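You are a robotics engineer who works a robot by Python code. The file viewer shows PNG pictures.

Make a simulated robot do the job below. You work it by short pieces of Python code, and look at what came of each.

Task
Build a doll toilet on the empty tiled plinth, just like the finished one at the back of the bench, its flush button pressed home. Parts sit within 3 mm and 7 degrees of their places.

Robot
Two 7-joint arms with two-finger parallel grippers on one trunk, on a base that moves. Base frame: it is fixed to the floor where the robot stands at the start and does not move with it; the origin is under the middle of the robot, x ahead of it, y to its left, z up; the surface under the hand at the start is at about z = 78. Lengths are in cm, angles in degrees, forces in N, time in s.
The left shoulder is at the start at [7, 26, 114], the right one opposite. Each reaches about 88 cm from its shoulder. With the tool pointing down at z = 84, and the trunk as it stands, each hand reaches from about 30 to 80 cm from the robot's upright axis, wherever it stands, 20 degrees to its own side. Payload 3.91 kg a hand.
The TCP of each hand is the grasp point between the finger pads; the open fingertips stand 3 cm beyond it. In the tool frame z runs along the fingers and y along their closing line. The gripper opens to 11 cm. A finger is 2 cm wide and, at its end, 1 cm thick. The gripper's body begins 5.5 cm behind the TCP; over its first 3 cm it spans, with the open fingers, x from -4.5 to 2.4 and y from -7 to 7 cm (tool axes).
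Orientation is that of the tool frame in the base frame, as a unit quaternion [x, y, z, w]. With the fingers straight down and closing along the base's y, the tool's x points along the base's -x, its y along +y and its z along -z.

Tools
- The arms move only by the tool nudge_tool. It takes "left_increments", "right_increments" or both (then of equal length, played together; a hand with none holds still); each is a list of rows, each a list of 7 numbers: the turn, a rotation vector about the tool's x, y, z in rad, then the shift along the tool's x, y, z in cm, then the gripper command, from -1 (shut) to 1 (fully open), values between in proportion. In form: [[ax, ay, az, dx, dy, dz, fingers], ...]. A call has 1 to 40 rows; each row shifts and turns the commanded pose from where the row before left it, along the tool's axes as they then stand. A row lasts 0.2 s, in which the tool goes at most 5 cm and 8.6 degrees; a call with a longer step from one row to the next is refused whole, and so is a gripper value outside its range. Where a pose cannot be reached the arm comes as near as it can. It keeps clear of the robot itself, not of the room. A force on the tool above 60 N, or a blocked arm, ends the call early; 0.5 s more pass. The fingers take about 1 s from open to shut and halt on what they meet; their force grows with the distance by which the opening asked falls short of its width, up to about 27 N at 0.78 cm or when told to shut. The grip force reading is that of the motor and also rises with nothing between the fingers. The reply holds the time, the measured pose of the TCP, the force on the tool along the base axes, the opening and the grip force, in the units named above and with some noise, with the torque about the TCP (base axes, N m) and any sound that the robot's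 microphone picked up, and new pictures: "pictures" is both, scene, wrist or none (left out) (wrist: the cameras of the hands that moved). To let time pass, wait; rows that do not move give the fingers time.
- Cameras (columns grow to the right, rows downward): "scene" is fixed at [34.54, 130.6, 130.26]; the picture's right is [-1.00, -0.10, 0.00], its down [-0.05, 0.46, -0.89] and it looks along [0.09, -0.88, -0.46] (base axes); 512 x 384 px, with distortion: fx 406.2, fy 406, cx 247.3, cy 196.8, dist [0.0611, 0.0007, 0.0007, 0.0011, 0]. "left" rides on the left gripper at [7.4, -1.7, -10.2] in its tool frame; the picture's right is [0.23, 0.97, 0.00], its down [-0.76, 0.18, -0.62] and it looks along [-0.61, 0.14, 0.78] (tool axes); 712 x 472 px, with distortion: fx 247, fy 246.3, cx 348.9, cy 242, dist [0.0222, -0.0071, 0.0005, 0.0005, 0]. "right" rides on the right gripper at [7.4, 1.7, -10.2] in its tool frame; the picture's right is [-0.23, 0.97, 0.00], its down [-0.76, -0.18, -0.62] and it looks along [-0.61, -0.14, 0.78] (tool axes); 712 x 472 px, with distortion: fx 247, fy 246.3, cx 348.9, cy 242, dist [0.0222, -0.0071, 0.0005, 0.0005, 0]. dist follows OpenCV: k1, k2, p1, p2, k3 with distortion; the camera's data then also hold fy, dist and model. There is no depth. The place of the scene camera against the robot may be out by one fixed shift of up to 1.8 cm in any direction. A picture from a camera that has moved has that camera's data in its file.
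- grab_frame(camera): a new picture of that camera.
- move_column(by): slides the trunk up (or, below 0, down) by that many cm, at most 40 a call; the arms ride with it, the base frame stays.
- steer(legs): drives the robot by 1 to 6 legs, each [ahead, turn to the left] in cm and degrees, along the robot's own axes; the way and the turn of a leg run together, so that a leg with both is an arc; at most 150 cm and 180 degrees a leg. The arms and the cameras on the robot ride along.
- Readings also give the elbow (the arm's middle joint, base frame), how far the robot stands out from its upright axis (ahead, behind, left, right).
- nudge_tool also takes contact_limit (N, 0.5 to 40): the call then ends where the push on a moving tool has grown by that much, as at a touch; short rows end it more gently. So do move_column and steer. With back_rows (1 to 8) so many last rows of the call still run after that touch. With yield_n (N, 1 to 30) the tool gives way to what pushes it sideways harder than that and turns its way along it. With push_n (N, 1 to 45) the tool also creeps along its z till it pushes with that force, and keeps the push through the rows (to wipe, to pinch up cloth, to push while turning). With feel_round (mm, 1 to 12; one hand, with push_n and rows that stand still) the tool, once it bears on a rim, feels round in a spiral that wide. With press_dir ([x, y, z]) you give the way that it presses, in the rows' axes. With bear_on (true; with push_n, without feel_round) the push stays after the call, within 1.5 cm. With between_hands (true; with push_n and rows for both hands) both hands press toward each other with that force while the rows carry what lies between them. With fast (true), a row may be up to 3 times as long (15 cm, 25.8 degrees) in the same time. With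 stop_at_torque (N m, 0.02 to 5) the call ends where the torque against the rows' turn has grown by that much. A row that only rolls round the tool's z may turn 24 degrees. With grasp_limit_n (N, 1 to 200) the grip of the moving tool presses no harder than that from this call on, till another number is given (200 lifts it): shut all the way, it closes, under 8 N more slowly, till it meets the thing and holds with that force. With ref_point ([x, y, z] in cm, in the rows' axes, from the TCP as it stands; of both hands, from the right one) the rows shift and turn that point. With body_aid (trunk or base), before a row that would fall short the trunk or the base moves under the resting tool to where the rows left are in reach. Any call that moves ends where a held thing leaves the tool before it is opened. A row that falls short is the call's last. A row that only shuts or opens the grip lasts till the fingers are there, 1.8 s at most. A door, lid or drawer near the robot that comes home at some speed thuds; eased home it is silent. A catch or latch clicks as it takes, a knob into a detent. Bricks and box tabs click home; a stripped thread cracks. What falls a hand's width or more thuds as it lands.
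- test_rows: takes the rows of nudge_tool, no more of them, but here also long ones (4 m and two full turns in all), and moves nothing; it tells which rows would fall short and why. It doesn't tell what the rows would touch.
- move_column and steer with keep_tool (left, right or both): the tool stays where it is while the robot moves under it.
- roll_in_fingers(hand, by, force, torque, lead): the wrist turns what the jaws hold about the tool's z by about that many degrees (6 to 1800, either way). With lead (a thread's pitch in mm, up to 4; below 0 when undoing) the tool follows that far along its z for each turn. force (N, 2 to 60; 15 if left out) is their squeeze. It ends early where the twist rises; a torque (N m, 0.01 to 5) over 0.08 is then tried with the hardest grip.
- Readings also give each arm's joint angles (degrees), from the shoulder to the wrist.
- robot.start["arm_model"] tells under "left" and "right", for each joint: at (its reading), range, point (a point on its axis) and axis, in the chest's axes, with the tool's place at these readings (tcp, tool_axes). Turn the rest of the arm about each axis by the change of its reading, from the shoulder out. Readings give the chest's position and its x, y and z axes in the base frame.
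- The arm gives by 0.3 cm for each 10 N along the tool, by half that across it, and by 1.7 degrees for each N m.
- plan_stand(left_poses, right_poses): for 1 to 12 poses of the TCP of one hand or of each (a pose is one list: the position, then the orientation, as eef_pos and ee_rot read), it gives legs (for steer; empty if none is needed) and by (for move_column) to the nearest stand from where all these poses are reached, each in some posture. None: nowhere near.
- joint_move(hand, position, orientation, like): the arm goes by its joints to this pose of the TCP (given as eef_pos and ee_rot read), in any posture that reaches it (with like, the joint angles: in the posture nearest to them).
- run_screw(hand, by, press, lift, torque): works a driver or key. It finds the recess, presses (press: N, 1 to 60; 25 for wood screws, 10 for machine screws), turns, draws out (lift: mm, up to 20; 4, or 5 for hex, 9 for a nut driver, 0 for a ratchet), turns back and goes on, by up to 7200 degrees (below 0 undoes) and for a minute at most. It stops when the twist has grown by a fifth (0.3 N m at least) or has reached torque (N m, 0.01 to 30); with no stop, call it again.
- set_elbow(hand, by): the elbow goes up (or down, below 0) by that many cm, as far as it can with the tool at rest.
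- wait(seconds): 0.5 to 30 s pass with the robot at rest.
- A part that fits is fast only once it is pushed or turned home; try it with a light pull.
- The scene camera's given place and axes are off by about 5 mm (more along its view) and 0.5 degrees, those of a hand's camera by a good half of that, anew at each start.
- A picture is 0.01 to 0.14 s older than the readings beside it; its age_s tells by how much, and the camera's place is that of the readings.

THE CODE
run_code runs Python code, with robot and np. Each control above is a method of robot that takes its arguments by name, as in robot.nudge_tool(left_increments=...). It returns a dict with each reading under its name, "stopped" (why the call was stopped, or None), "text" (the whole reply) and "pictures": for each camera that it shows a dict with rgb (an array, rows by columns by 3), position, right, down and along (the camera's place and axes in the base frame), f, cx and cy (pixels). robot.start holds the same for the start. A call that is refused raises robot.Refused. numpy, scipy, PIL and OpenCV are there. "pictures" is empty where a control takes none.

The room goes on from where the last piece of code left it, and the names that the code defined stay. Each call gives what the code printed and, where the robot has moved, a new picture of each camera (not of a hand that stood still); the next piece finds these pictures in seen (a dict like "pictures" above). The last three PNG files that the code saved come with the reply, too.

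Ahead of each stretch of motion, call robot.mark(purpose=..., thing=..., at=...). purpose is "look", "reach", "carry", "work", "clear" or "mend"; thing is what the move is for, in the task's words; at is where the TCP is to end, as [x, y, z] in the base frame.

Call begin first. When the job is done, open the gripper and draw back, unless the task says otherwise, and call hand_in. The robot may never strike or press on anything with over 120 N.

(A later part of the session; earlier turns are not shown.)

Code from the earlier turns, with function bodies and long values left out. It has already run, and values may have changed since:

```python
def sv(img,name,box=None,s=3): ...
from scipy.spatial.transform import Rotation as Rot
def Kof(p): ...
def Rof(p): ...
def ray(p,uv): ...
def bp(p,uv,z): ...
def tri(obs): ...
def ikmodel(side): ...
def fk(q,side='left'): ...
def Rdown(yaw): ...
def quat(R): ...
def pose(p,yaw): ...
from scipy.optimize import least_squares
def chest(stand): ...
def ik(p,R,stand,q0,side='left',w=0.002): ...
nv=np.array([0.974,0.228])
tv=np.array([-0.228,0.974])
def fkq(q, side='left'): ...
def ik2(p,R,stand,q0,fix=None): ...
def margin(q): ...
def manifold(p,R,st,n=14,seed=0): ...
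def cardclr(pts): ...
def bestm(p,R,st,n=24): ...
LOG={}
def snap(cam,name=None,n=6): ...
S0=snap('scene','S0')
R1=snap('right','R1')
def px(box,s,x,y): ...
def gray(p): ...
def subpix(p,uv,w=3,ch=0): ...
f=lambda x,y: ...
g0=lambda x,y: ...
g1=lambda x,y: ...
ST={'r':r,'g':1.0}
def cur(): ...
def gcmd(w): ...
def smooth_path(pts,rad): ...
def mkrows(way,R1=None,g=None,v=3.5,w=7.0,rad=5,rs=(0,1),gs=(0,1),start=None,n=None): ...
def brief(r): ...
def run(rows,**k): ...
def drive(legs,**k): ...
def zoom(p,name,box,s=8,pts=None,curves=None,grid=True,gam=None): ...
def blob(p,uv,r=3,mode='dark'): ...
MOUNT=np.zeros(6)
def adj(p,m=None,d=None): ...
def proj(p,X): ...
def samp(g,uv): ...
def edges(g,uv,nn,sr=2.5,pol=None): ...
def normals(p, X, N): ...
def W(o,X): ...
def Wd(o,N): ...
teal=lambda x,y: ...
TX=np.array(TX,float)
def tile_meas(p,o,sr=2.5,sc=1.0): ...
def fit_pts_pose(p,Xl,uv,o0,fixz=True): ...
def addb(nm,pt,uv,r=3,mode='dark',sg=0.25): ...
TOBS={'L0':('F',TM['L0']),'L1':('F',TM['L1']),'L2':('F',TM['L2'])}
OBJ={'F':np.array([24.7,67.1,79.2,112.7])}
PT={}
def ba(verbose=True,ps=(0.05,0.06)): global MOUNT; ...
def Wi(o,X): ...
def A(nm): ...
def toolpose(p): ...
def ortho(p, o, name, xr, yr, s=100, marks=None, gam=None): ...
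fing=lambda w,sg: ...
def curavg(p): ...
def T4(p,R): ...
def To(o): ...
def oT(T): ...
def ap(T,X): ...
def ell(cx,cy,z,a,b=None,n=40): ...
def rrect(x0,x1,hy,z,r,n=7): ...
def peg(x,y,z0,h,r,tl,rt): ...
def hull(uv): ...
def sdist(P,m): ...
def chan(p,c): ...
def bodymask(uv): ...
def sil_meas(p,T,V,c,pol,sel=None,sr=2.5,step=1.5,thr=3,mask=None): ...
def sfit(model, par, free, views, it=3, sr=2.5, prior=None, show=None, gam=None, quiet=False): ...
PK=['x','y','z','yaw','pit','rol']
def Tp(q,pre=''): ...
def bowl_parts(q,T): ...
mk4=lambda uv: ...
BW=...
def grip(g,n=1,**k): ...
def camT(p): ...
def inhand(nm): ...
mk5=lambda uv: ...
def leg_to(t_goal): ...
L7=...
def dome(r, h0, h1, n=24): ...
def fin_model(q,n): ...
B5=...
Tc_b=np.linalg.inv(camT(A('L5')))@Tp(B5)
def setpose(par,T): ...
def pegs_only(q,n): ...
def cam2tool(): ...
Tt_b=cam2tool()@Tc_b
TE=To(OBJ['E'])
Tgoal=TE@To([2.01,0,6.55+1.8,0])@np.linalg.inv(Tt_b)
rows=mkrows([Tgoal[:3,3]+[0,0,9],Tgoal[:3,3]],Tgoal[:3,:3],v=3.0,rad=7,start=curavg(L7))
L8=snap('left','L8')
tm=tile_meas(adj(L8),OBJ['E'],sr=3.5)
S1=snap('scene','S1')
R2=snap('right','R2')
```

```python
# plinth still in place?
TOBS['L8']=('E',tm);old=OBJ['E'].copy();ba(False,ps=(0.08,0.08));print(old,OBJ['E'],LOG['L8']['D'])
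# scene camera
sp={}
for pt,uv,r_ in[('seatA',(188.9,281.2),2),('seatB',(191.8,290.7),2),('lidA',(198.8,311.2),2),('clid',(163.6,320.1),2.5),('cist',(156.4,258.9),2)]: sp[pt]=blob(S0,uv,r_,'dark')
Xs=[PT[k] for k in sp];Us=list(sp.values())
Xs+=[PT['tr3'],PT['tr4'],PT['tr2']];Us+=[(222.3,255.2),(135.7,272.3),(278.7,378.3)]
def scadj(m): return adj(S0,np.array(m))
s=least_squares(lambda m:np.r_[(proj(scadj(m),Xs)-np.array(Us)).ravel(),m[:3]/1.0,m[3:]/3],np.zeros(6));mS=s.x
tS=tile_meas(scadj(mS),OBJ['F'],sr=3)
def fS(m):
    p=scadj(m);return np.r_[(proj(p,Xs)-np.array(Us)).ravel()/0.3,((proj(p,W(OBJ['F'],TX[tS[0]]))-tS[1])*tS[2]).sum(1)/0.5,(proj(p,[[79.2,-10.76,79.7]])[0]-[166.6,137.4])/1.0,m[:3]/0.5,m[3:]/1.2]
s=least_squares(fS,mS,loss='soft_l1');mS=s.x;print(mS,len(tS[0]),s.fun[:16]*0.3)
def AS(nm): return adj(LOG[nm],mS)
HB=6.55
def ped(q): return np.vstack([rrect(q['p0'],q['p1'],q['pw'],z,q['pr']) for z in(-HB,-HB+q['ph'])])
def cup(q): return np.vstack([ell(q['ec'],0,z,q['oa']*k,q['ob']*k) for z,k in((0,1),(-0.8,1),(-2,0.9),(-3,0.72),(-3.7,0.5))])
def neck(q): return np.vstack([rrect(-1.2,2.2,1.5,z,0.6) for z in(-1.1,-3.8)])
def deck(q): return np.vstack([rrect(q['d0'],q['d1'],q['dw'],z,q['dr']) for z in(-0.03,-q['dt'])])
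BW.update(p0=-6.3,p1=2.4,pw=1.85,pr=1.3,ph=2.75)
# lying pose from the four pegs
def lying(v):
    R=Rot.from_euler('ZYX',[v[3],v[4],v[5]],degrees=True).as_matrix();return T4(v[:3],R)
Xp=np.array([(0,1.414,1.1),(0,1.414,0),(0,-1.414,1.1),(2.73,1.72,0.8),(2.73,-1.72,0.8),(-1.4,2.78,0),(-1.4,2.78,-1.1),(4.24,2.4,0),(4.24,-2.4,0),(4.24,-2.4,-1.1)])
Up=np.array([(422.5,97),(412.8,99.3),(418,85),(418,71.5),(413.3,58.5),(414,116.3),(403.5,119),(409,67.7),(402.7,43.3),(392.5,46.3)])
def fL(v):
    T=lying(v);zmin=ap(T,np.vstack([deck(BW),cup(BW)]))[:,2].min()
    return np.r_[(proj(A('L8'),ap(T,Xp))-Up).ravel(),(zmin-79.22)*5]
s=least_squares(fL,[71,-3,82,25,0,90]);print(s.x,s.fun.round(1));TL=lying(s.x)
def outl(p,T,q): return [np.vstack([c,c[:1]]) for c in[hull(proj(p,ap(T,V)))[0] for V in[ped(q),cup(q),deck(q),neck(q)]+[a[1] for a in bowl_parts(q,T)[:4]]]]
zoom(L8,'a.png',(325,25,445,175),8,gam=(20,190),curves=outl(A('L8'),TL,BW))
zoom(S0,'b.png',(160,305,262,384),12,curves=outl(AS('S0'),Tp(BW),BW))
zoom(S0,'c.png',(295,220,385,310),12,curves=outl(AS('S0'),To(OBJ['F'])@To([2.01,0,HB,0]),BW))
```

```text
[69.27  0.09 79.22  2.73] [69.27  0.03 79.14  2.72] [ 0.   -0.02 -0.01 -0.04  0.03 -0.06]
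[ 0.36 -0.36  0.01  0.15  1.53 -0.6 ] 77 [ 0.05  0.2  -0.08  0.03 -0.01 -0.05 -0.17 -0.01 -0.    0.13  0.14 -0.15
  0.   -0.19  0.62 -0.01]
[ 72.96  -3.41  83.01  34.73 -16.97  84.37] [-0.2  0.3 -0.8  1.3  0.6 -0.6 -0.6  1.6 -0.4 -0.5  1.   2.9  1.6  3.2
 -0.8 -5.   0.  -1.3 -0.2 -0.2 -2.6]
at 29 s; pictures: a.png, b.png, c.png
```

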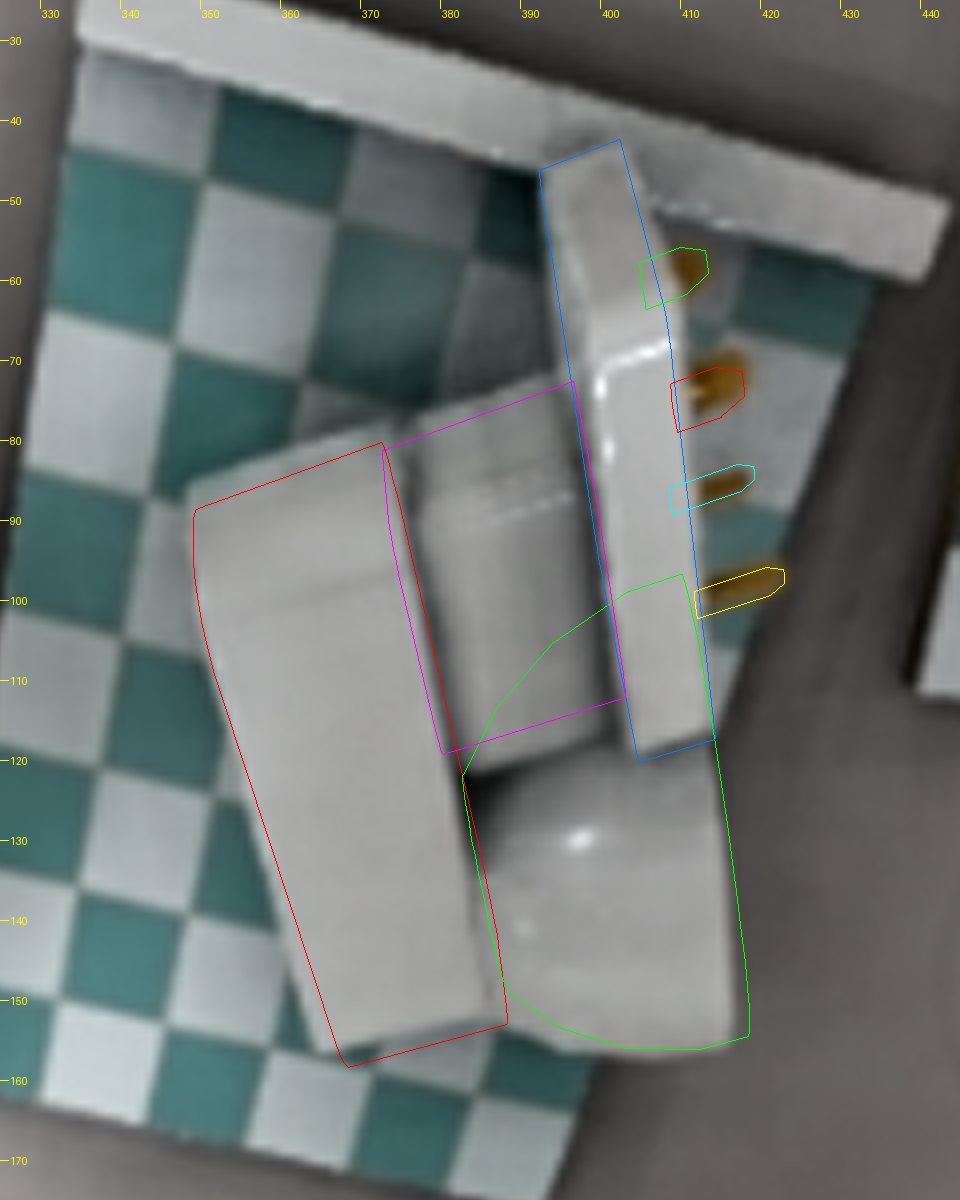

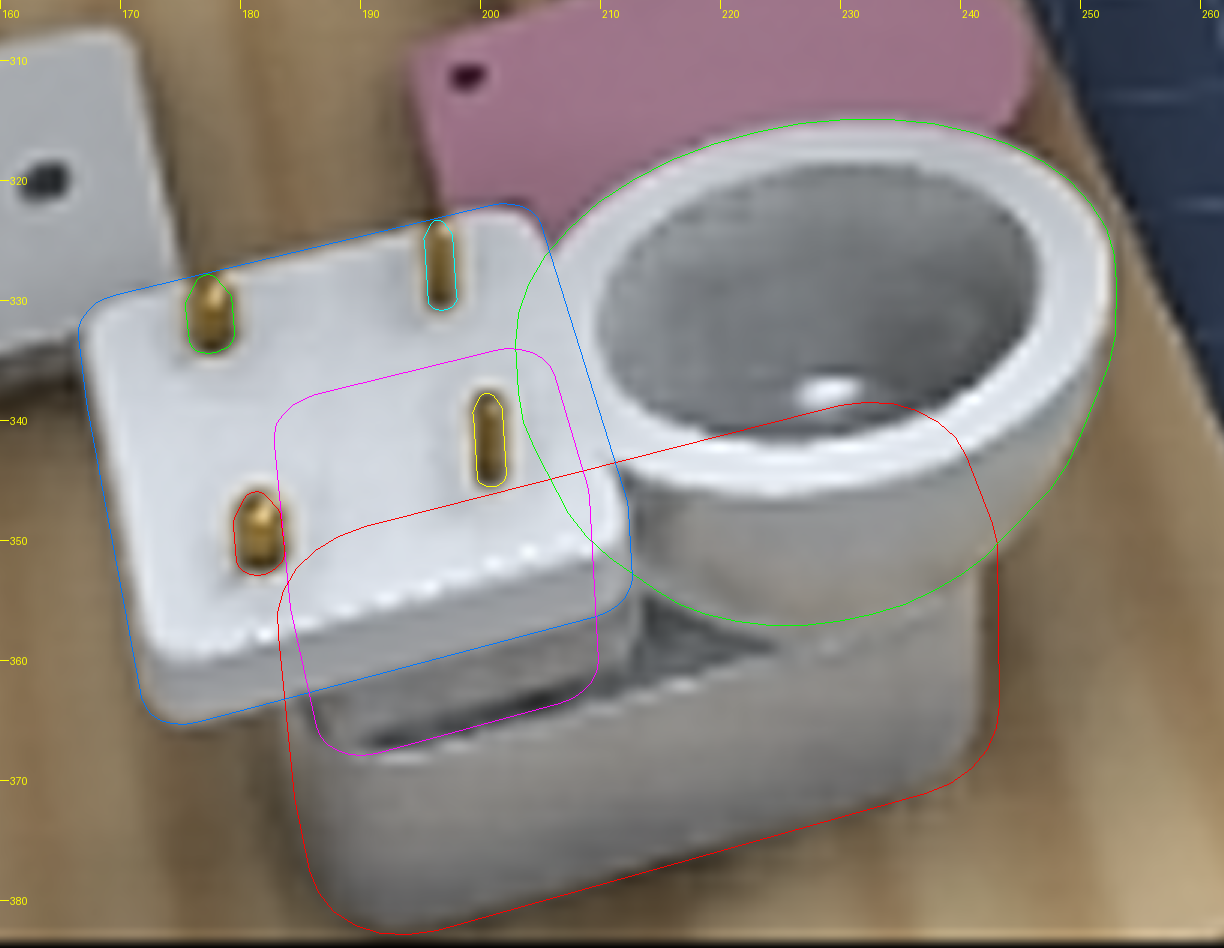

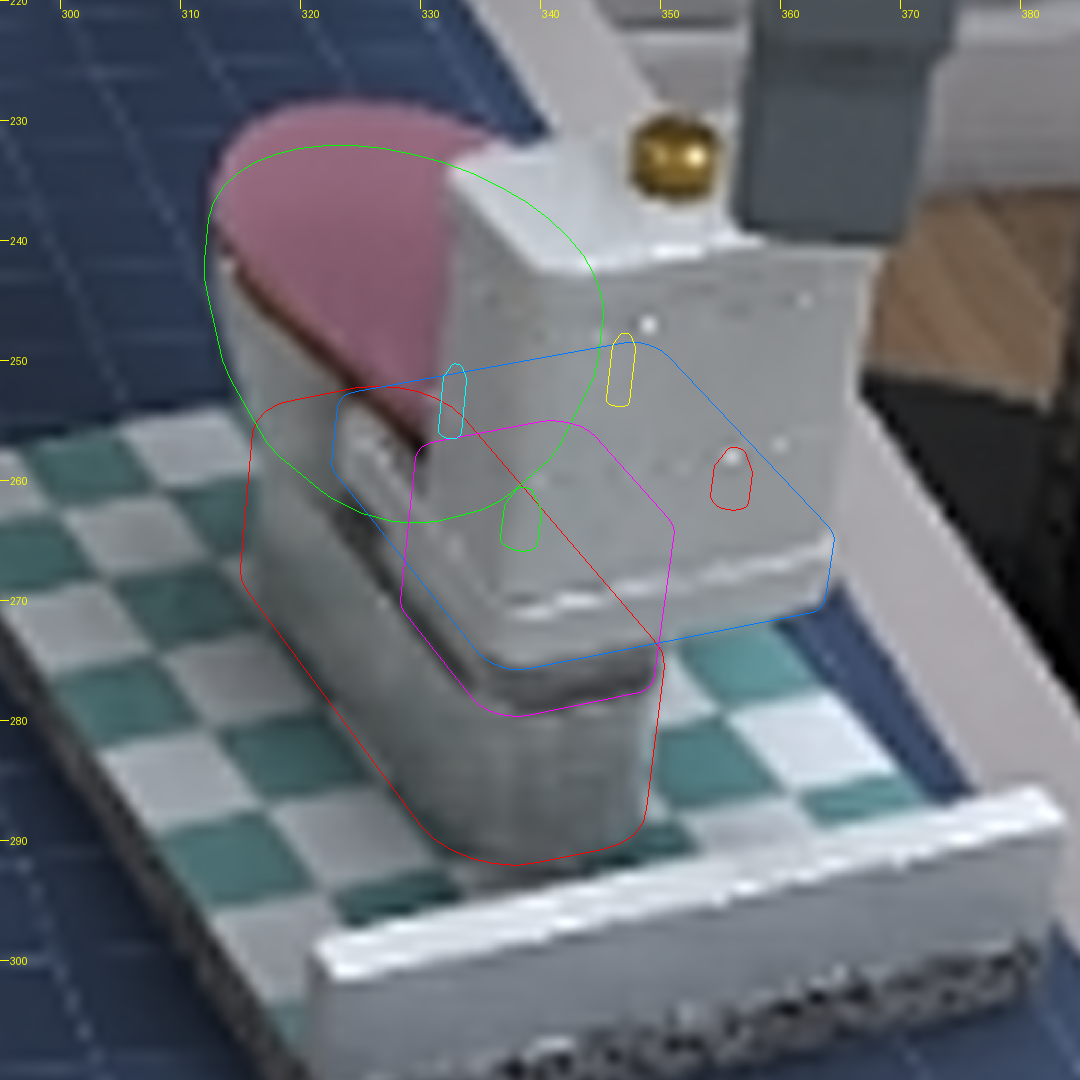

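```python
def m_ped(q,n):
    T=Tp(BW) if n=='S0' else To(OBJ['F'])@To([2.01,0,HB,0])
    if n=='S0': return [(T,ped(q),'br',-1,lambda X:((X[:,2]<-HB+2)&(X[:,1]>-1)))]
    return [(T,ped(q),'gr',1,lambda X:((X[:,2]<-HB+1.5)&((X[:,1]<0)|(X[:,0]>0))))]
LOG['S0b']=LOG['S0']
BW2=sfit(m_ped,BW,['p0','p1','pw','pr'],{'S0':(AS('S0'),lambda uv:uv[:,1]<381),'S0b':(AS('S0'),None)},sr=3,prior={'pr':0.2})
BW.update({k:BW2[k] for k in('p0','p1','pw','pr')})
LQ=setpose(BW,TL)
def m_ly(q,n):
    T=Tp(q);o=[(T,a[1],'br',1,lambda X:X[:,2]>0.5) for a in bowl_parts(q,T)[:4]]
    o.append((T,ped(q),'r',-1,lambda X:(X[:,2]<-HB+2.3)))
    o.append((T,deck(q),'r',-1,lambda X:(X[:,2]>-0.5)|(X[:,0]>2.6)))
    o.append((T,cup(q),'r',-1,lambda X:(X[:,0]<-2.5)&(X[:,2]>-0.9)))
    return o
for init in([72.96,-3.41,83.01,34.7,-17,84.4],[72.9,-3.5,82.5,33,-8,88]):
    LQ=sfit(m_ly,dict(LQ,**dict(zip(PK,init))),PK,{'L8':(A('L8'),None)},sr=4,it=5)
TL=Tp(LQ)
for nm,V in(('ped',ped(BW)),('cup',cup(BW)),('deck',deck(BW))):
    X=ap(TL,V);print(nm,Wi(OBJ['E'],X[X[:,2].argmin()]))
zoom(L8,'a.png',(325,25,445,175),8,gam=(20,190),curves=outl(A('L8'),TL,BW))
zoom(S1,'b.png',(152,112,202,162),20,curves=outl(AS('S1'),TL,BW),gam=(30,200))
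zoom(R2,'c.png',(640,0,712,50),12,curves=outl(LOG['R2'],TL,BW)+[proj(R2,W(OBJ['E'],[(-8,6,0),(-8,-6,0),(8,-6,0)]))],gam=(20,160))
```

```text
S0 0 51 med -0.00 sd 0.18
   S0b 0 21 med 0.18 sd 0.79
{'p0': '-6.028(0.024)', 'p1': '2.406(0.020)', 'pw': '1.806(0.010)', 'pr': '1.300(0.060)'}
   L8 0 11 med 0.26 sd 0.13
   L8 1 11 med 0.27 sd 0.42
   L8 2 8 med -0.06 sd 0.29
   L8 3 8 med 0.06 sd 0.48
   L8 4 73 med 0.12 sd 0.37
   L8 5 69 med -0.01 sd 0.45
   L8 6 25 med 0.18 sd 0.32
{'x': '72.981(0.008)', 'y': '-3.257(0.009)', 'z': '83.169(0.037)', 'yaw': '31.640(0.085)', 'pit': '-15.118(0.234)', 'rol': '86.904(0.147)'}
   L8 0 11 med 0.26 sd 0.13
   L8 1 11 med 0.27 sd 0.42
   L8 2 8 med -0.06 sd 0.29
   L8 3 8 med 0.06 sd 0.48
   L8 4 73 med 0.12 sd 0.37
   L8 5 69 med -0.01 sd 0.45
   L8 6 25 med 0.19 sd 0.32
{'x': '72.981(0.008)', 'y': '-3.257(0.009)', 'z': '83.169(0.037)', 'yaw': '31.640(0.085)', 'pit': '-15.117(0.234)', 'rol': '86.904(0.147)'}
ped [[-3.36  0.09  0.67]]
cup [[-0.71 -5.07 -0.11]]
deck [[ 2.89 -2.75  1.05]]
at 29 s; pictures: a.png, b.png, c.png
```

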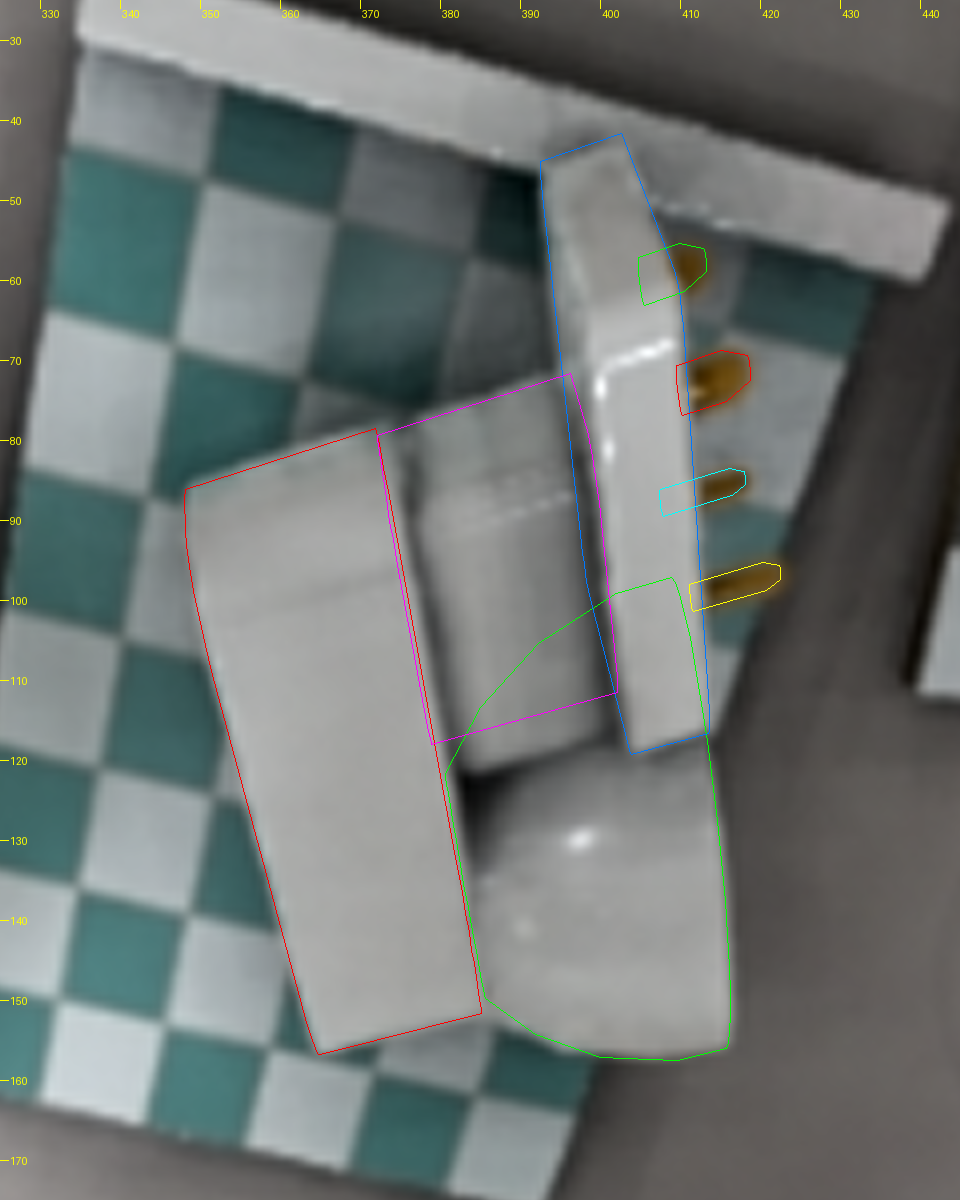

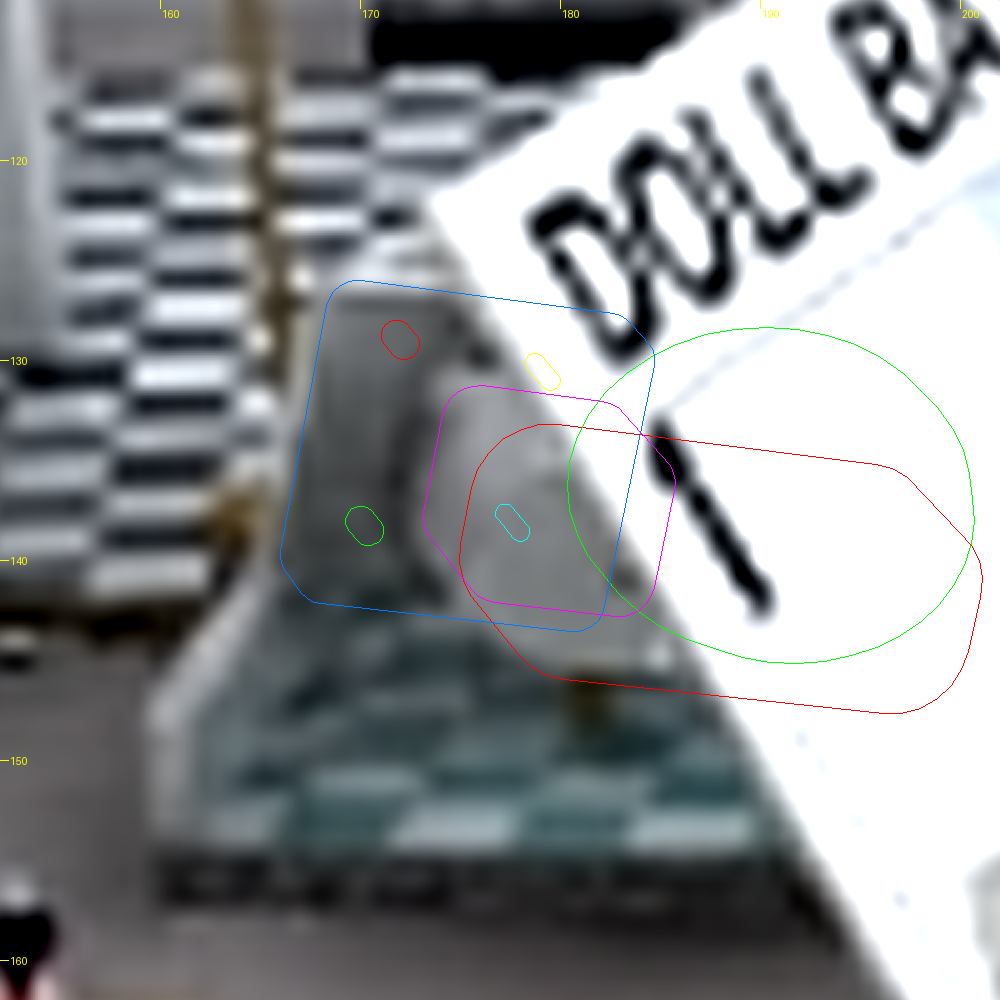

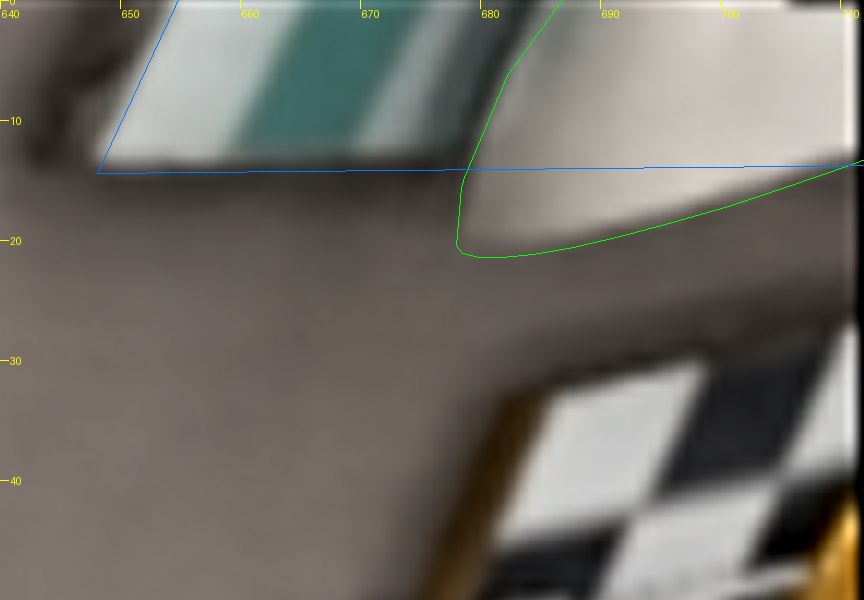

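```python
print('TL',tri([(A('L6'),(527,112)),(AS('S0'),(173.3,122.3)),(R1,(665,206))]))
print('TR',tri([(AS('S0'),(236.5,82)),(R1,(417.3,216))]))
print('foot',bp(A('L7'),[(48,30.5),(295,147)],78.1),bp(A('L8'),[(289.5,189.5)],78.1),bp(A('L6'),[(453.5,46),(622,166)],78.1))
print('gussets',bp(A('L7'),[(112,68),(270,143)],78.1))
print('block',bp(A('L8'),[(268,31),(113,25)],80),bp(A('L6'),[(620,26)],80))
print('shade',tri([(A('L7'),(590,18)),(AS('S0'),(161,83.5))]))
print('pole',tri([(A('L7'),(556,18.5)),(A('L8'),(590,51.5))]),'base',tri([(A('L7'),(488.5,26)),(A('L8'),(489,45))]))
zoom(S0,'a.png',(300,20,460,250),5)
sv(LOG['L7']['rgb'],'b.png',(0,0,712,280),s=2)
print(TL[:3,:3])
```

```text
TL (array([ 58.26,  51.15, 104.29]), [array([-2.4,  2.1]), array([0.3, 0.5]), array([-0.4,  1.6])])
TR (array([ 50.34,   9.72, 104.44]), [array([0.2, 0.1]), array([0.1, 0.3])])
foot [[62.17 49.97 78.1 ]
 [55.14 13.19 78.1 ]] [[54.38  9.17 78.1 ]] [[62.46 50.35 78.1 ]
 [54.46  9.16 78.1 ]]
gussets [[59.54 42.28 78.1 ]
 [54.61 17.76 78.1 ]]
block [[74.04 13.37 80.  ]
 [70.07 29.64 80.  ]] [[70.23 30.02 80.  ]]
shade (array([ 79.28, -10.15,  99.39]), [array([ 3.3, -7.6]), array([ 1.3, -0. ])])
pole (array([78.75, -9.05, 97.3 ]), [array([ 2.4, -2.3]), array([-3.8,  3. ])]) base (array([ 79.58, -11.77,  77.09]), [array([ 0.1, -0. ]), array([-0.1,  0. ])])
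[[ 0.82 -0.25  0.51]
 [ 0.51 -0.09 -0.86]
 [ 0.26  0.96  0.05]]
at 29 s; pictures: a.png, b.png
```

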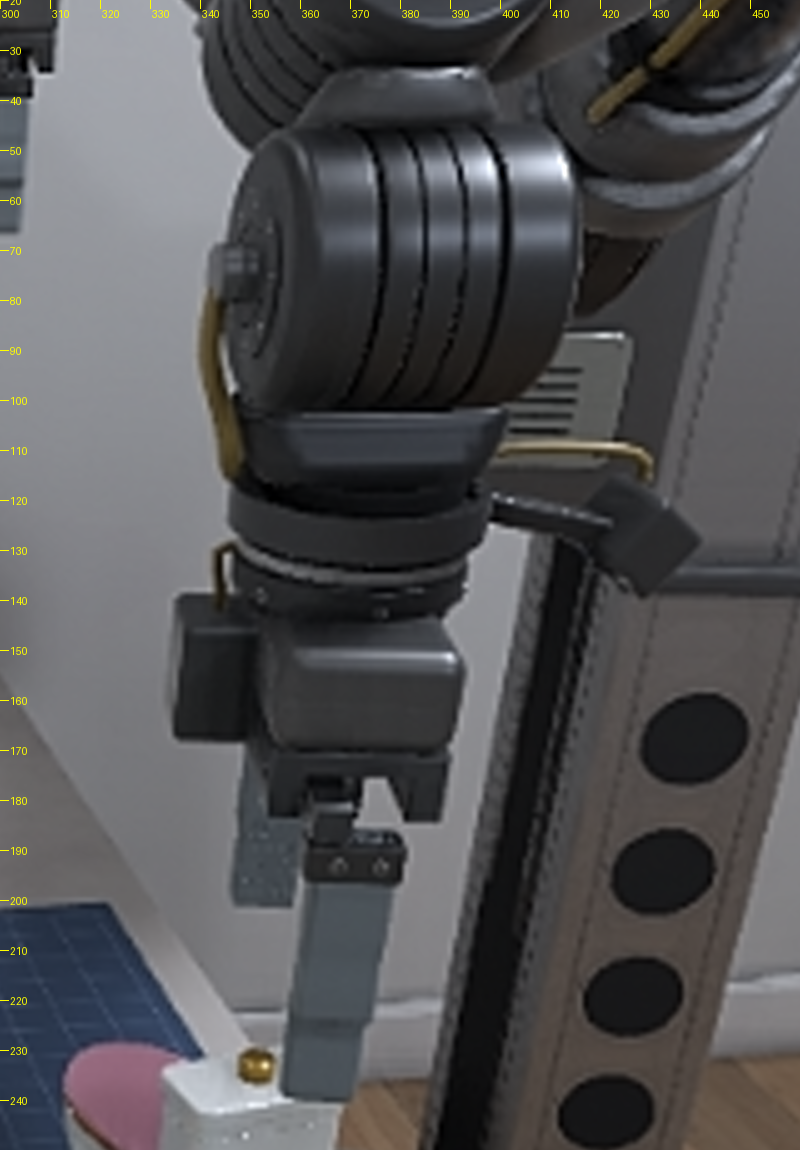

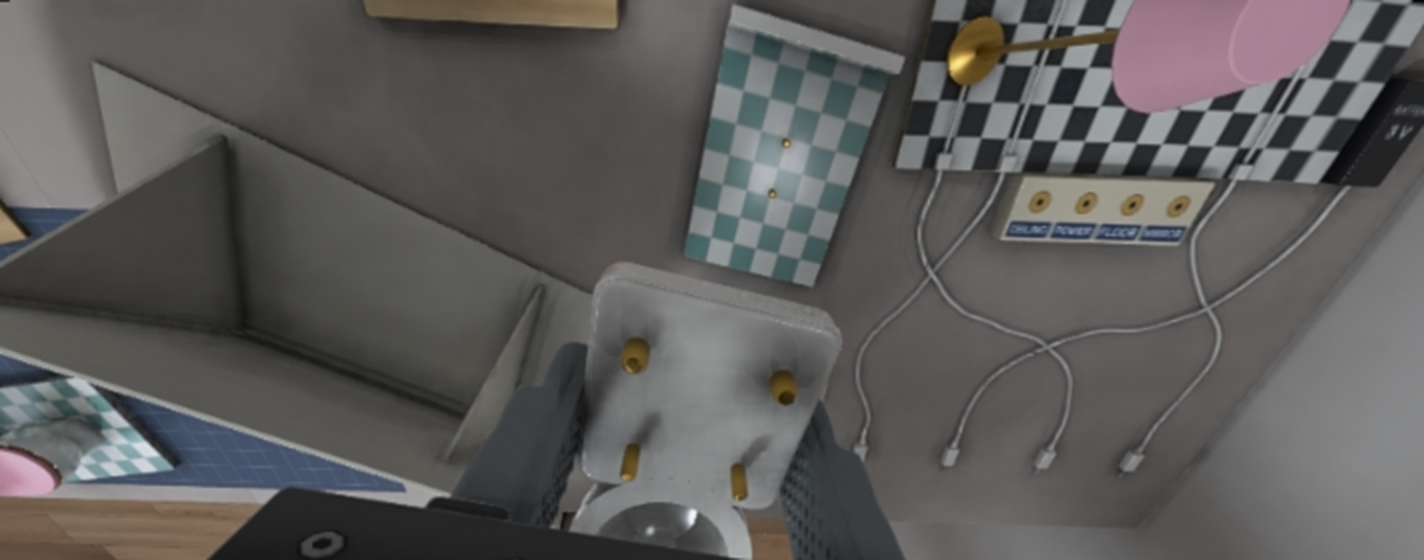

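```python
def boxp(x,y,z,st=0.5):
    g=[np.linspace(a,b,max(2,int(abs(b-a)/st)+1)) for a,b in(x,y,z)];G=np.stack(np.meshgrid(*g,indexing='ij'),-1)
    m=np.zeros(G.shape[:3],bool);m[[0,-1]]=1;m[:,[0,-1]]=1;m[:,:,[0,-1]]=1;return G[m]
def cylp(c,ax,r,h,n=20,r2=None):
    ax=np.array(ax,float)/np.linalg.norm(ax);u=np.cross(ax,[0.3,0.5,0.8]);u/=np.linalg.norm(u);v=np.cross(ax,u);t=np.linspace(0,2*np.pi,n,endpoint=False);out=[]
    ss=np.linspace(-h,h,max(3,int(2*h/0.8)))
    for s_ in ss:
        rr=r if r2 is None else r+(r2-r)*(s_+h)/(2*h);out.append(np.array(c)+s_*ax+rr*(np.cos(t)[:,None]*u+np.sin(t)[:,None]*v))
    for s_,rr in((-h,r),(h,r2 or r)):
        for k in(0.6,0.2): out.append(np.array(c)+s_*ax+rr*k*(np.cos(t)[:,None]*u+np.sin(t)[:,None]*v))
    return np.vstack(out)
def handpts(w):
    hw=max(5.6,w/2+1.6)
    return {'fing':np.vstack([boxp((-1,1),(s*w/2,s*(w/2+1)),(0.5,3),0.3) for s in(1,-1)]+[boxp((-1.1,1.1),(s*w/2,s*(w/2+1.7)),(-5.5,0.5)) for s in(1,-1)]),
     'body':np.vstack([boxp((-2.6,2.5),(-hw,hw),(-8.5,-5.5)),boxp((-2.6,2.6),(-5.2,5.2),(-11.5,-8.5)),boxp((-4.9,-2.5),(-3.5,3.5),(-11.5,-6.5)),cylp((0,0,-13.5),(0,0,1),3.7,2)]),
     'cam':np.vstack([cylp((8.1,-1.86,-11.1),(-0.605,0.141,0.784),1.7,1.3),cylp((5.6,-1.3,-12.2),(0.95,-0.2,0.3),0.5,2.2)])}
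def armpts(q,stand):
    c,Rc=chest(stand);p,R,pts,axs=fk(q);P=fkq(q)[2]@Rc.T+c;ax=axs@Rc.T
    seg=lambda a,b,r:cylp((a+b)/2,b-a,r,np.linalg.norm(b-a)/2)
    return {'j6':cylp(P[3],ax[5],4.0,5.0),'j5':cylp(P[2],ax[4],4.3,5.0),'fore':seg(P[1],P[2],4.8),'upper':seg(P[0],P[1],5.5)}
from scipy.spatial import cKDTree
cTR=np.array([50.3,9.7,104.8]);cTL=np.array([58.2,51.1,104.8]);cBR=np.array([35.3,12.5,78]);
gA=np.array([54.6,17.8,78.]);
OB={'lamp':np.vstack([cylp((79.1,-10.7,89),(0,0,1),0.25,10,8),cylp((79.1,-10.7,101.3),(0,0,1),2.6,2.5,r2=1.8),cylp((79.1,-10.7,79.4),(0,0,1),1.6,0.4)]),
 'card':np.array([cTR+(cTL-cTR)*a+(cBR-cTR)*b for a in np.linspace(0,1,60) for b in np.linspace(0,1,40)]+[g+(np.array([-7,1.3,21])*b) for g in(gA,gA+[4.9,24.5,0]) for b in np.linspace(0,1,30)]),
 'room':np.vstack([ap(To([84.2,-5.8,78,13.5]),boxp((0,1),(-38,0),(0,38),0.8)),cylp((79,-23,108),(0,0,1),2.6,2),cylp((81.5,-22.5,115.5),(0.97,0.23,0),0.8,4)]),
 'figs':ap(To([74.05,13.4,78,13.5]),np.vstack([boxp((0,5),(0,17),(0,2)),boxp((1.6,3.4),(2,15),(2,6.5))])),
 'plinth':ap(To(OBJ['E']),np.vstack([boxp((-8,8),(-6,6),(-1.2,0.05),0.3),boxp((7.2,8),(-6,6),(0,2.2),0.3)])),
 'wall':ap(To([89*nv[0],89*nv[1],78,13.2]),boxp((0,0.1),(-40,90),(0,70),1.5))}
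KD={k:cKDTree(v) for k,v in OB.items()}
def rows2poses(rows,start):
    p,R=start;out=[]
    for r_ in rows:
        p=p+R@np.array(r_[3:6]);R=R@Rot.from_rotvec(r_[:3]).as_matrix();out.append((p,R,(r_[6]+1)*5.5))
    return out
def standnow():
    r=ST['r'];c=r['chest position'];return (c[0],c[1],r['robot x, y, heading'][2],c[2])
def sim(rows,start,q0=None,w=None,extra=None,st=None):
    q=np.array(ST['r']['left_joint angles'] if q0 is None else q0,float);st=st or standnow();worst={};mm=999
    for i,(p,R,ww) in enumerate(rows2poses(rows,start)):
        q,e,_=ik2(p,R,st,q);mm=min(mm,margin(q))
        G={k:v@R.T+p for k,v in handpts(w or ww).items()};G.update(armpts(q,st))
        if extra is not None: G['held']=extra@R.T+p
        for k,v in G.items():
            for o,t in KD.items():
                d=t.query(v)[0].min()
                if d<worst.get((k,o),(99,))[0]: worst[(k,o)]=(round(d,1),i)
            d=v[:,2].min()-78
            if d<worst.get((k,'bench'),(99,))[0]: worst[(k,'bench')]=(round(d,1),i)
    print('n',len(rows),'q',q.round(0),'margin',round(mm),{f'{a}-{b}':(float(v[0]),v[1]) for (a,b),v in sorted(worst.items(),key=lambda kv:kv[1]) if v[0]<4.5});return q,(p,R)
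def grasp_b(a=63,beta=3.5,zc=-5.22,d=0.75):
    a=np.radians(a);dr=np.array([0,np.sin(a),np.cos(a)]);xd=np.array([0,-np.cos(a),np.sin(a)])
    R=np.stack([xd,np.cross(-dr,xd),-dr],1);R=Rot.from_rotvec(xd*np.radians(beta)).as_matrix()@R
    c=np.array([(BW['p0']+BW['p1'])/2,0,zc]);return T4(c-R[:,2]*(3-d),R)
Gb=grasp_b();Tg=TL@Gb;print(Tg[:3,3],'to wrist',-Tg[:3,2])
st0=curavg(L8);pre=Tg[:3,3]-Tg[:3,2]*6+[-1.0,0,0]
rowsA=mkrows([pre+[-4,1,7],pre],Tg[:3,:3],g=gcmd(10.2),v=2.5,w=6,rs=(0,0.85),gs=(0,0.6),start=st0)
qA,eA=sim(rowsA,st0)
rowsB=mkrows([Tg[:3,3]-Tg[:3,2]*3.5,Tg[:3,3]],Tg[:3,:3],v=1,start=eA);qB,eB=sim(rowsB,eA,qA,w=10.2)
Tpl=To(OBJ['E'])@To([2.01,0,HB+2.0,0])@Gb
held=ap(np.linalg.inv(Gb),np.vstack([ped(BW),cup(BW),deck(BW)]))
rowsC=mkrows([Tg[:3,3]+[-1.5,0.5,7],Tpl[:3,3]+[-1.5,0,8],Tpl[:3,3]],Tpl[:3,:3],v=1.5,w=5,rs=(0.15,0.75),start=eB);qC,eC=sim(rowsC,eB,qB,w=8.44,extra=held)
rowsD=mkrows([Tpl[:3,3]-[0,0,2]],Tpl[:3,:3],v=0.5,start=eC);qD,eD=sim(rowsD,eC,qC,w=10)
print(robot.test_rows(left_increments=rowsA+rowsB)['text'])
```

```text
[68.73 -0.82 84.37] to wrist [-0.04 -0.5   0.87]
n 16 q [  42.   59.  -48.   54. -104.  -31.  -73.] margin -26 {'cam-lamp': (3.0, 9), 'body-lamp': (4.0, 15), 'j5-room': (4.0, 15)}
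n 8 q [ 36.  58. -50.  47. -92. -31. -83.] margin -19 {'fing-plinth': (0.3, 7), 'j5-lamp': (1.1, 7), 'fing-bench': (1.5, 7), 'cam-lamp': (2.5, 7), 'j6-lamp': (3.1, 7), 'body-lamp': (3.6, 2), 'j5-room': (4.1, 0), 'fore-lamp': (4.2, 7)}
n 40 q [-15.  68. -74.  55.  65.  18. -85.] margin -13 {'held-plinth': (0.0, 0), 'fing-plinth': (0.7, 0), 'j5-lamp': (1.2, 0), 'held-bench': (1.2, 0), 'fing-bench': (1.9, 0), 'cam-lamp': (2.2, 10), 'fore-card': (2.3, 39), 'j6-lamp': (3.1, 0), 'body-figs': (3.4, 39), 'body-plinth': (3.8, 39), 'j6-figs': (3.9, 39), 'body-bench': (4.0, 39), 'fore-lamp': (4.3, 0), 'j5-card': (4.4, 25)}
n 5 q [-14.  63. -72.  48.  64.  21. -84.] margin 19 {'fing-plinth': (0.1, 4), 'fore-card': (0.5, 4), 'fing-bench': (1.1, 4), 'body-bench': (2.0, 4), 'body-plinth': (2.6, 4), 'j6-figs': (2.6, 4), 'body-figs': (2.7, 4)}
left hand would fall short: row 11, 12, 13, 14, 15, 16, 17, 18, 19, 20, 21, 22, 23, 24 (row 11: joint 1 at its end (1 is at the shoulder); short by 1.0 cm and 4.0 degrees; another posture of the arm reaches the last pose; with body_aid the robot looks for a place from which the rows are in reach)
at 29 s; pictures: scene
```

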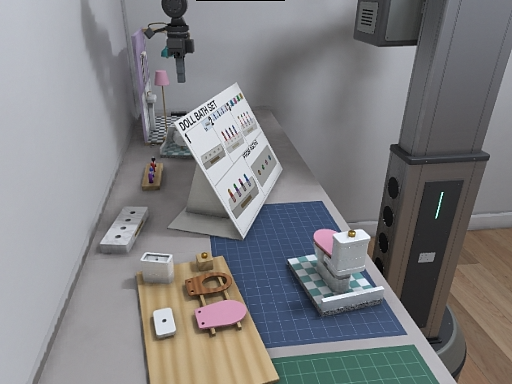

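```python
def clr_arm(q,st):
    best=(99,'')
    for k,v in armpts(q,st).items():
        for o,t in KD.items():
            d=t.query(v)[0].min()
            if d<best[0]: best=(round(float(d),1),k+'-'+o)
    return best
def manifold2(p,R,st,n=24,seed=0):
    rs=np.random.RandomState(seed);out=[]
    for k in range(n):
        q0=np.array([rs.uniform(-50,120),rs.uniform(40,130),rs.uniform(-140,30),70,rs.uniform(-70,70),rs.uniform(-60,50),rs.uniform(-120,0)])
        q,e,pts=ik2(p,R,st,q0)
        if e<0.01 and margin(q)>2: out.append((q,pts))
    out.sort(key=lambda a:a[0][4]);return out
Tseat=To(OBJ['E'])@To([2.01,0,HB,0])@Gb
print('cabinet',bp(R2,[(150,165)],0)[:,:2]@np.c_[nv,tv],bp(R2,[(150,165)],80)[:,:2]@np.c_[nv,tv],'wall',bp(R2,[(300,190)],0)[:,:2]@np.c_[nv,tv])
for t,z in[(0,134),(-10,134),(-20,134),(-10,125)]:
    xy=t*tv;st=(xy[0],xy[1],-76.6,z);print('stand',t,z)
    for nm,T in(('pick',Tg),('place',Tseat)):
        M=manifold2(T[:3,3],T[:3,:3],st)
        for q,pts in M[::max(1,len(M)//4)]: print('  ',nm,q.round(0),round(margin(q)),pts[1].round(0),clr_arm(q,st))
```

```text
cabinet [[-121.65  -40.25]] [[-51.25 -24.31]] wall [[-42.21 -74.51]]
stand 0 134
   pick [ 12.  74. -48.  78. -80. -19. -69.] 4 [ 63.   3. 122.] (3.0, 'j5-lamp')
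   pick [ 29.  77. -75.  80. -74. -13. -66.] 10 [ 64.   1. 124.] (3.6, 'j5-lamp')
   pick [  72.   74. -135.   83.  -58.   -2.  -57.] 12 [ 64.  -3. 128.] (4.4, 'j5-lamp')
   pick [ 62.  21. 120.  85.  51.   1.   6.] 27 [ 49. -26. 117.] (2.4, 'j6-lamp')
   place [-27.  43.  52.  20. -82.  33. 149.] 2 [ 52.  15. 110.] (0.3, 'fore-card')
   place [ -51.   46.    8.   60.    7.   51. -134.] 15 [ 49.  23. 115.] (0.3, 'fore-card')
   place [ -46.   52.  -19.   53.   44.   46. -106.] 20 [ 52.  21. 115.] (0.1, 'fore-card')
   place [-26.  48. -61.  20.  82.  33. -67.] 2 [ 50.  16. 109.] (0.2, 'fore-card')
   place [-26.  48. -61.  19.  82.  33. -67.] 2 [ 50.  16. 109.] (0.3, 'fore-card')
stand -10 134
   pick [-37.  77.  -9.  89. -71. -21. -70.] 13 [ 64.   1. 125.] (2.8, 'j5-lamp')
   pick [-28.  82. -27.  90. -64. -17. -67.] 20 [ 65.  -1. 127.] (3.3, 'j5-lamp')
   pick [ 14.  86. -77.  91. -57. -13. -63.] 27 [ 66.  -4. 128.] (3.7, 'j5-lamp')
   pick [  47.   85. -114.   92.  -53.  -11.  -61.] 31 [ 66.  -5. 129.] (3.8, 'j5-lamp')
   pick [ 44.  20. 110.  90.  67. -19.   5.] 17 [ 50. -30. 109.] (2.4, 'j6-lamp')
   place [-40.  45.  23.  24. -60.  70. 166.] 6 [ 53.  10. 112.] (2.2, 'fore-card')
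   place [ -53.   40.   19.   49.  -13.   65. -152.] 13 [ 49.  16. 115.] (0.0, 'fore-card')
   place [ -46.   42.  -12.   35.   50.   65. -101.] 20 [ 49.  13. 112.] (0.2, 'fore-card')
   place [-39.  40. -14.  23.  61.  71. -90.] 21 [ 48.  11. 109.] (0.1, 'fore-card')
stand -20 134
   pick [-57.  90. -27.  96. -36. -14. -64.] 9 [ 68. -12. 131.] (3.6, 'j5-lamp')
   pick [-36.  90. -49.  96. -35. -14. -64.] 30 [ 68. -12. 131.] (3.6, 'j5-lamp')
   pick [  4.  90. -88.  96. -35. -14. -63.] 48 [ 68. -12. 131.] (3.6, 'j5-lamp')
   pick [  45.   90. -130.   96.  -35.  -14.  -63.] 17 [ 68. -12. 131.] (3.6, 'j5-lamp')
   pick [ 36.  26. 119.  92.  64. -27.  -4.] 20 [ 54. -34. 107.] (2.5, 'j6-lamp')
   place [ -41.   41.    3.   11.  -15.   93. -159.] 9 [ 52.   1. 110.] (2.5, 'fore-card')
   place [ -40.   41.    3.   10.  -15.   94. -159.] 8 [ 52.   1. 110.] (2.5, 'fore-card')
   place [ -40.   38.    4.   10.   15.   94. -132.] 8 [ 50.   1. 109.] (0.8, 'fore-card')
   place [ -40.   38.    4.   10.   15.   94. -132.] 8 [ 50.   1. 109.] (0.7, 'fore-card')
   place [ -40.   38.    4.   10.   15.   94. -132.] 8 [ 50.   1. 109.] (0.7, 'fore-card')
stand -10 125
   pick [  87.  101. -130.  103.  -78.  -17.  -64.] 6 [ 65.   3. 123.] (3.4, 'j5-lamp')
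   pick [ 11.  98. -69. 105. -61. -10. -59.] 23 [ 66.  -2. 128.] (3.9, 'j5-lamp')
   pick [-39. 106. -37. 107. -43.  -5. -53.] 27 [ 67.  -9. 130.] (4.2, 'j5-lamp')
   pick [-59. 117. -35. 108. -24.  -2. -46.] 7 [ 66. -17. 131.] (4.3, 'j5-lamp')
   pick [ 63.  27. 112. 105.  61. -10. -17.] 23 [ 55. -34. 109.] (3.0, 'j6-lamp')
   place [-63.  56. -29.  54.  79.  39. -85.] 3 [ 55.  15. 113.] (0.6, 'fore-card')
at 29 s; pictures: none, as the robot has not moved
```

```python
pc=(BW['p0']+BW['p1'])/2
def Tstand(dz,yaw=92,px_=4.45): return To(OBJ['E'])@To([px_,0,dz,yaw])@To([-pc,0,HB,0])
xy=-8*tv;stN=(xy[0],xy[1],-76.6,134)
for nm,T in(('pick',Tg),('stand',Tstand(0)@Gb),('regrip',Tstand(0)@np.linalg.inv(Tt_b)),('seat',To(OBJ['E'])@To([2.01,0,HB,0])@np.linalg.inv(Tt_b))):
    rs=np.random.RandomState(1);M=[]
    for k in range(24):
        q0=np.array([rs.uniform(-50,120),rs.uniform(60,130),rs.uniform(-140,0),80,rs.uniform(-70,70),rs.uniform(-60,50),rs.uniform(-90,90)])
        q,e,pts=ik2(T[:3,3],T[:3,:3],stN,q0)
        if e<0.01 and margin(q)>2: M.append((q,pts))
    M.sort(key=lambda a:a[0][0])
    for q,pts in M[::max(1,len(M)//5)]: print('  ',nm,q.round(0),round(margin(q)),pts[1].round(0),clr_arm(q,stN))
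q=np.array(ST['r']['left_joint angles'])
for t in np.linspace(12,-8,11):
    xy=t*tv;q,e,pts=ik2(st0[0],st0[1],(xy[0],xy[1],-76.6,134),q)
print(q,pts[1])
qA,eA=sim(rowsA,st0,q,st=stN);qB,eB=sim(rowsB,eA,qA,w=10.2,st=stN)
Tpl=Tstand(2.0)@Gb
rowsC=mkrows([Tg[:3,3]+[-1.2,0.5,6],Tpl[:3,3]+[-1.5,0,5],Tpl[:3,3]],Tpl[:3,:3],v=1.5,w=6.5,rs=(0.2,0.8),start=eB);qC,eC=sim(rowsC,eB,qB,w=8.44,extra=held,st=stN)
rowsD=mkrows([Tpl[:3,3]-[0,0,2]],Tpl[:3,:3],v=0.5,start=eC);qD,eD=sim(rowsD,eC,qC,w=10,st=stN)
```

```text
pick [-30.  75. -11.  86. -76. -23. -71.] 8 [ 63.   2. 123.] (2.5, 'j5-lamp')
   pick [-30.  75. -12.  86. -76. -23. -71.] 8 [ 64.   2. 124.] (2.6, 'j5-lamp')
   pick [  7.  84. -64.  89. -62. -14. -64.] 22 [ 66.  -2. 127.] (3.6, 'j5-lamp')
   pick [ 23.  84. -83.  90. -60. -12. -63.] 24 [ 66.  -3. 128.] (3.7, 'j5-lamp')
   pick [ 25.  84. -86.  90. -59. -12. -62.] 25 [ 66.  -3. 128.] (3.7, 'j5-lamp')
   pick [  40.   84. -103.   90.  -57.  -11.  -61.] 27 [ 66.  -4. 128.] (3.8, 'j5-lamp')
   pick [  49.   84. -113.   90.  -56.  -10.  -61.] 28 [ 66.  -4. 129.] (3.8, 'j5-lamp')
   stand [-30.  60. -55.  87.  72. -70. -84.] 12 [ 57.   8. 115.] (1.0, 'fore-card')
   stand [-12.  67. -85.  89.  63. -80. -60.] 21 [ 61.   2. 117.] (4.6, 'fore-card')
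   stand [  12.   72. -110.   94.   19.  -84.  -14.] 31 [ 63.  -2. 120.] (8.3, 'j5-card')
   stand [  18.   72. -112.   94.   -3.  -85.    5.] 30 [ 64.  -4. 120.] (8.1, 'j6-plinth')
   stand [  24.   69. -114.   92.  -39.  -83.   38.] 32 [ 63.  -6. 118.] (7.2, 'j6-plinth')
   regrip [-58.  54.  46.  78. -69. -14.  37.] 8 [ 56.  15. 121.] (6.0, 'j6-lamp')
   regrip [-18.  97. -76.  87.   4.  10.  83.] 48 [ 66.  -1. 135.] (6.7, 'j6-lamp')
   regrip [  29.   97. -114.   87.   -6.   10.   77.] 33 [ 65.   2. 135.] (6.8, 'j6-lamp')
   regrip [  52.   99. -130.   86.  -12.    9.   73.] 17 [ 64.   4. 135.] (6.8, 'j6-lamp')
   regrip [  94.  111. -145.   84.  -39.    3.   56.] 2 [ 61.  11. 131.] (6.6, 'j6-lamp')
   seat [-46. 100. -52.  92.   8.   5.  -4.] 20 [ 66.  -4. 135.] (5.1, 'j6-lamp')
   seat [-40.  99. -56.  92.   6.   5.  -5.] 26 [ 66.  -3. 136.] (5.2, 'j6-lamp')
   seat [  2.  97. -88.  92.  -4.   5. -11.] 50 [ 66.   0. 136.] (5.4, 'j6-lamp')
   seat [  23.   97. -105.   92.   -8.    5.  -14.] 42 [ 65.   2. 135.] (5.5, 'j6-lamp')
   seat [  65.  101. -134.   92.  -21.    3.  -21.] 13 [ 64.   6. 134.] (5.7, 'j6-lamp')
   seat [  96.  112. -144.   90.  -42.   -2.  -33.] 3 [ 61.  11. 130.] (5.9, 'j6-lamp')
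[ 38.42 128.41 -94.66 114.11 -35.81  10.45 -21.98] [ 56.35  11.68 150.36]
n 16 q [ 22.  88. -72.  99. -71. -13. -57.] margin 12 {'cam-lamp': (3.0, 9), 'j5-room': (3.6, 15), 'body-lamp': (4.0, 15)}
n 8 q [ 17.  84. -76.  90. -60. -13. -63.] margin 14 {'fing-plinth': (0.3, 7), 'fing-bench': (1.5, 7), 'cam-lamp': (2.5, 7), 'j5-room': (3.2, 1), 'body-lamp': (3.6, 2), 'j5-lamp': (3.7, 7), 'j6-lamp': (4.4, 7)}
n 31 q [  -1.   71. -102.   94.   63.  -83.  -55.] margin 0 {'held-plinth': (0.0, 0), 'fing-plinth': (0.7, 0), 'held-bench': (1.2, 0), 'cam-lamp': (1.7, 9), 'fing-bench': (1.9, 0), 'j5-card': (2.7, 22), 'body-plinth': (2.8, 30), 'j5-lamp': (3.7, 0), 'body-bench': (4.0, 30), 'fore-card': (4.1, 21)}
n 5 q [ -6.  69. -93.  90.  56. -81. -51.] margin 22 {'fing-plinth': (0.1, 4), 'body-plinth': (0.8, 4), 'fing-bench': (1.1, 4), 'body-bench': (2.0, 4), 'j5-card': (4.4, 0)}
at 29 s; pictures: none, as the robot has not moved
```

```python
Rz=Rot.from_euler('z',-0.3,degrees=True).as_matrix();Rq=dict(R2)
Rq['position']=Rz@(R2['position']-[-2.5,12.12,0])+[-16.5,70.1,0]
for k in('right','down','along'): Rq[k]=Rz@R2[k]
print('pink',tri([(Rq,(667,316)),(AS('S0'),(160.7,77))]));hl=tri([(Rq,(638,373)),(AS('S0'),(166.7,52))]);print('hang',hl)
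print('arm tip',tri([(Rq,(657,397)),(AS('S0'),(168,30))]))
robot.mark(purpose='mend',thing='fallen toilet bowl',at=[float(v) for v in Tg[:3,3]])
drive([[20,0]],keep_tool='left')
L9=snap('left','L9');print(toolpose(L9)[0])
zoom(L9,'a.png',(325,25,445,175),6,gam=(20,190),curves=outl(A('L9'),TL,BW))
```

```text
pink (array([ 80.14, -12.38, 100.73]), [array([2.1, 1.4]), array([0.6, 1.3])])
hang (array([ 84.01, -35.45, 105.89]), [array([1.9, 1.6]), array([0.5, 1.3])])
arm tip (array([ 82.2 , -34.22, 113.64]), [array([3.7, 3.2]), array([0.9, 2.4])])
t 34.0 p [ 68.65   2.87 105.65] yaw,tilt [-177.94    0.46    0.22] F [0.9, -0.3, -0.1] M [0.01, 0.02, -0.03] w 0.0 ff 19.4 q [39.0, 128.5, -94.1, 114.2, -36.8, 10.3, -21.8] elb [56.29, 11.94, 149.92] base [2.03, -7.31, -76.6] chest z 133.84 stopped None
[ 68.64   2.88 105.52]
at 34 s; pictures: scene, right, a.png
```

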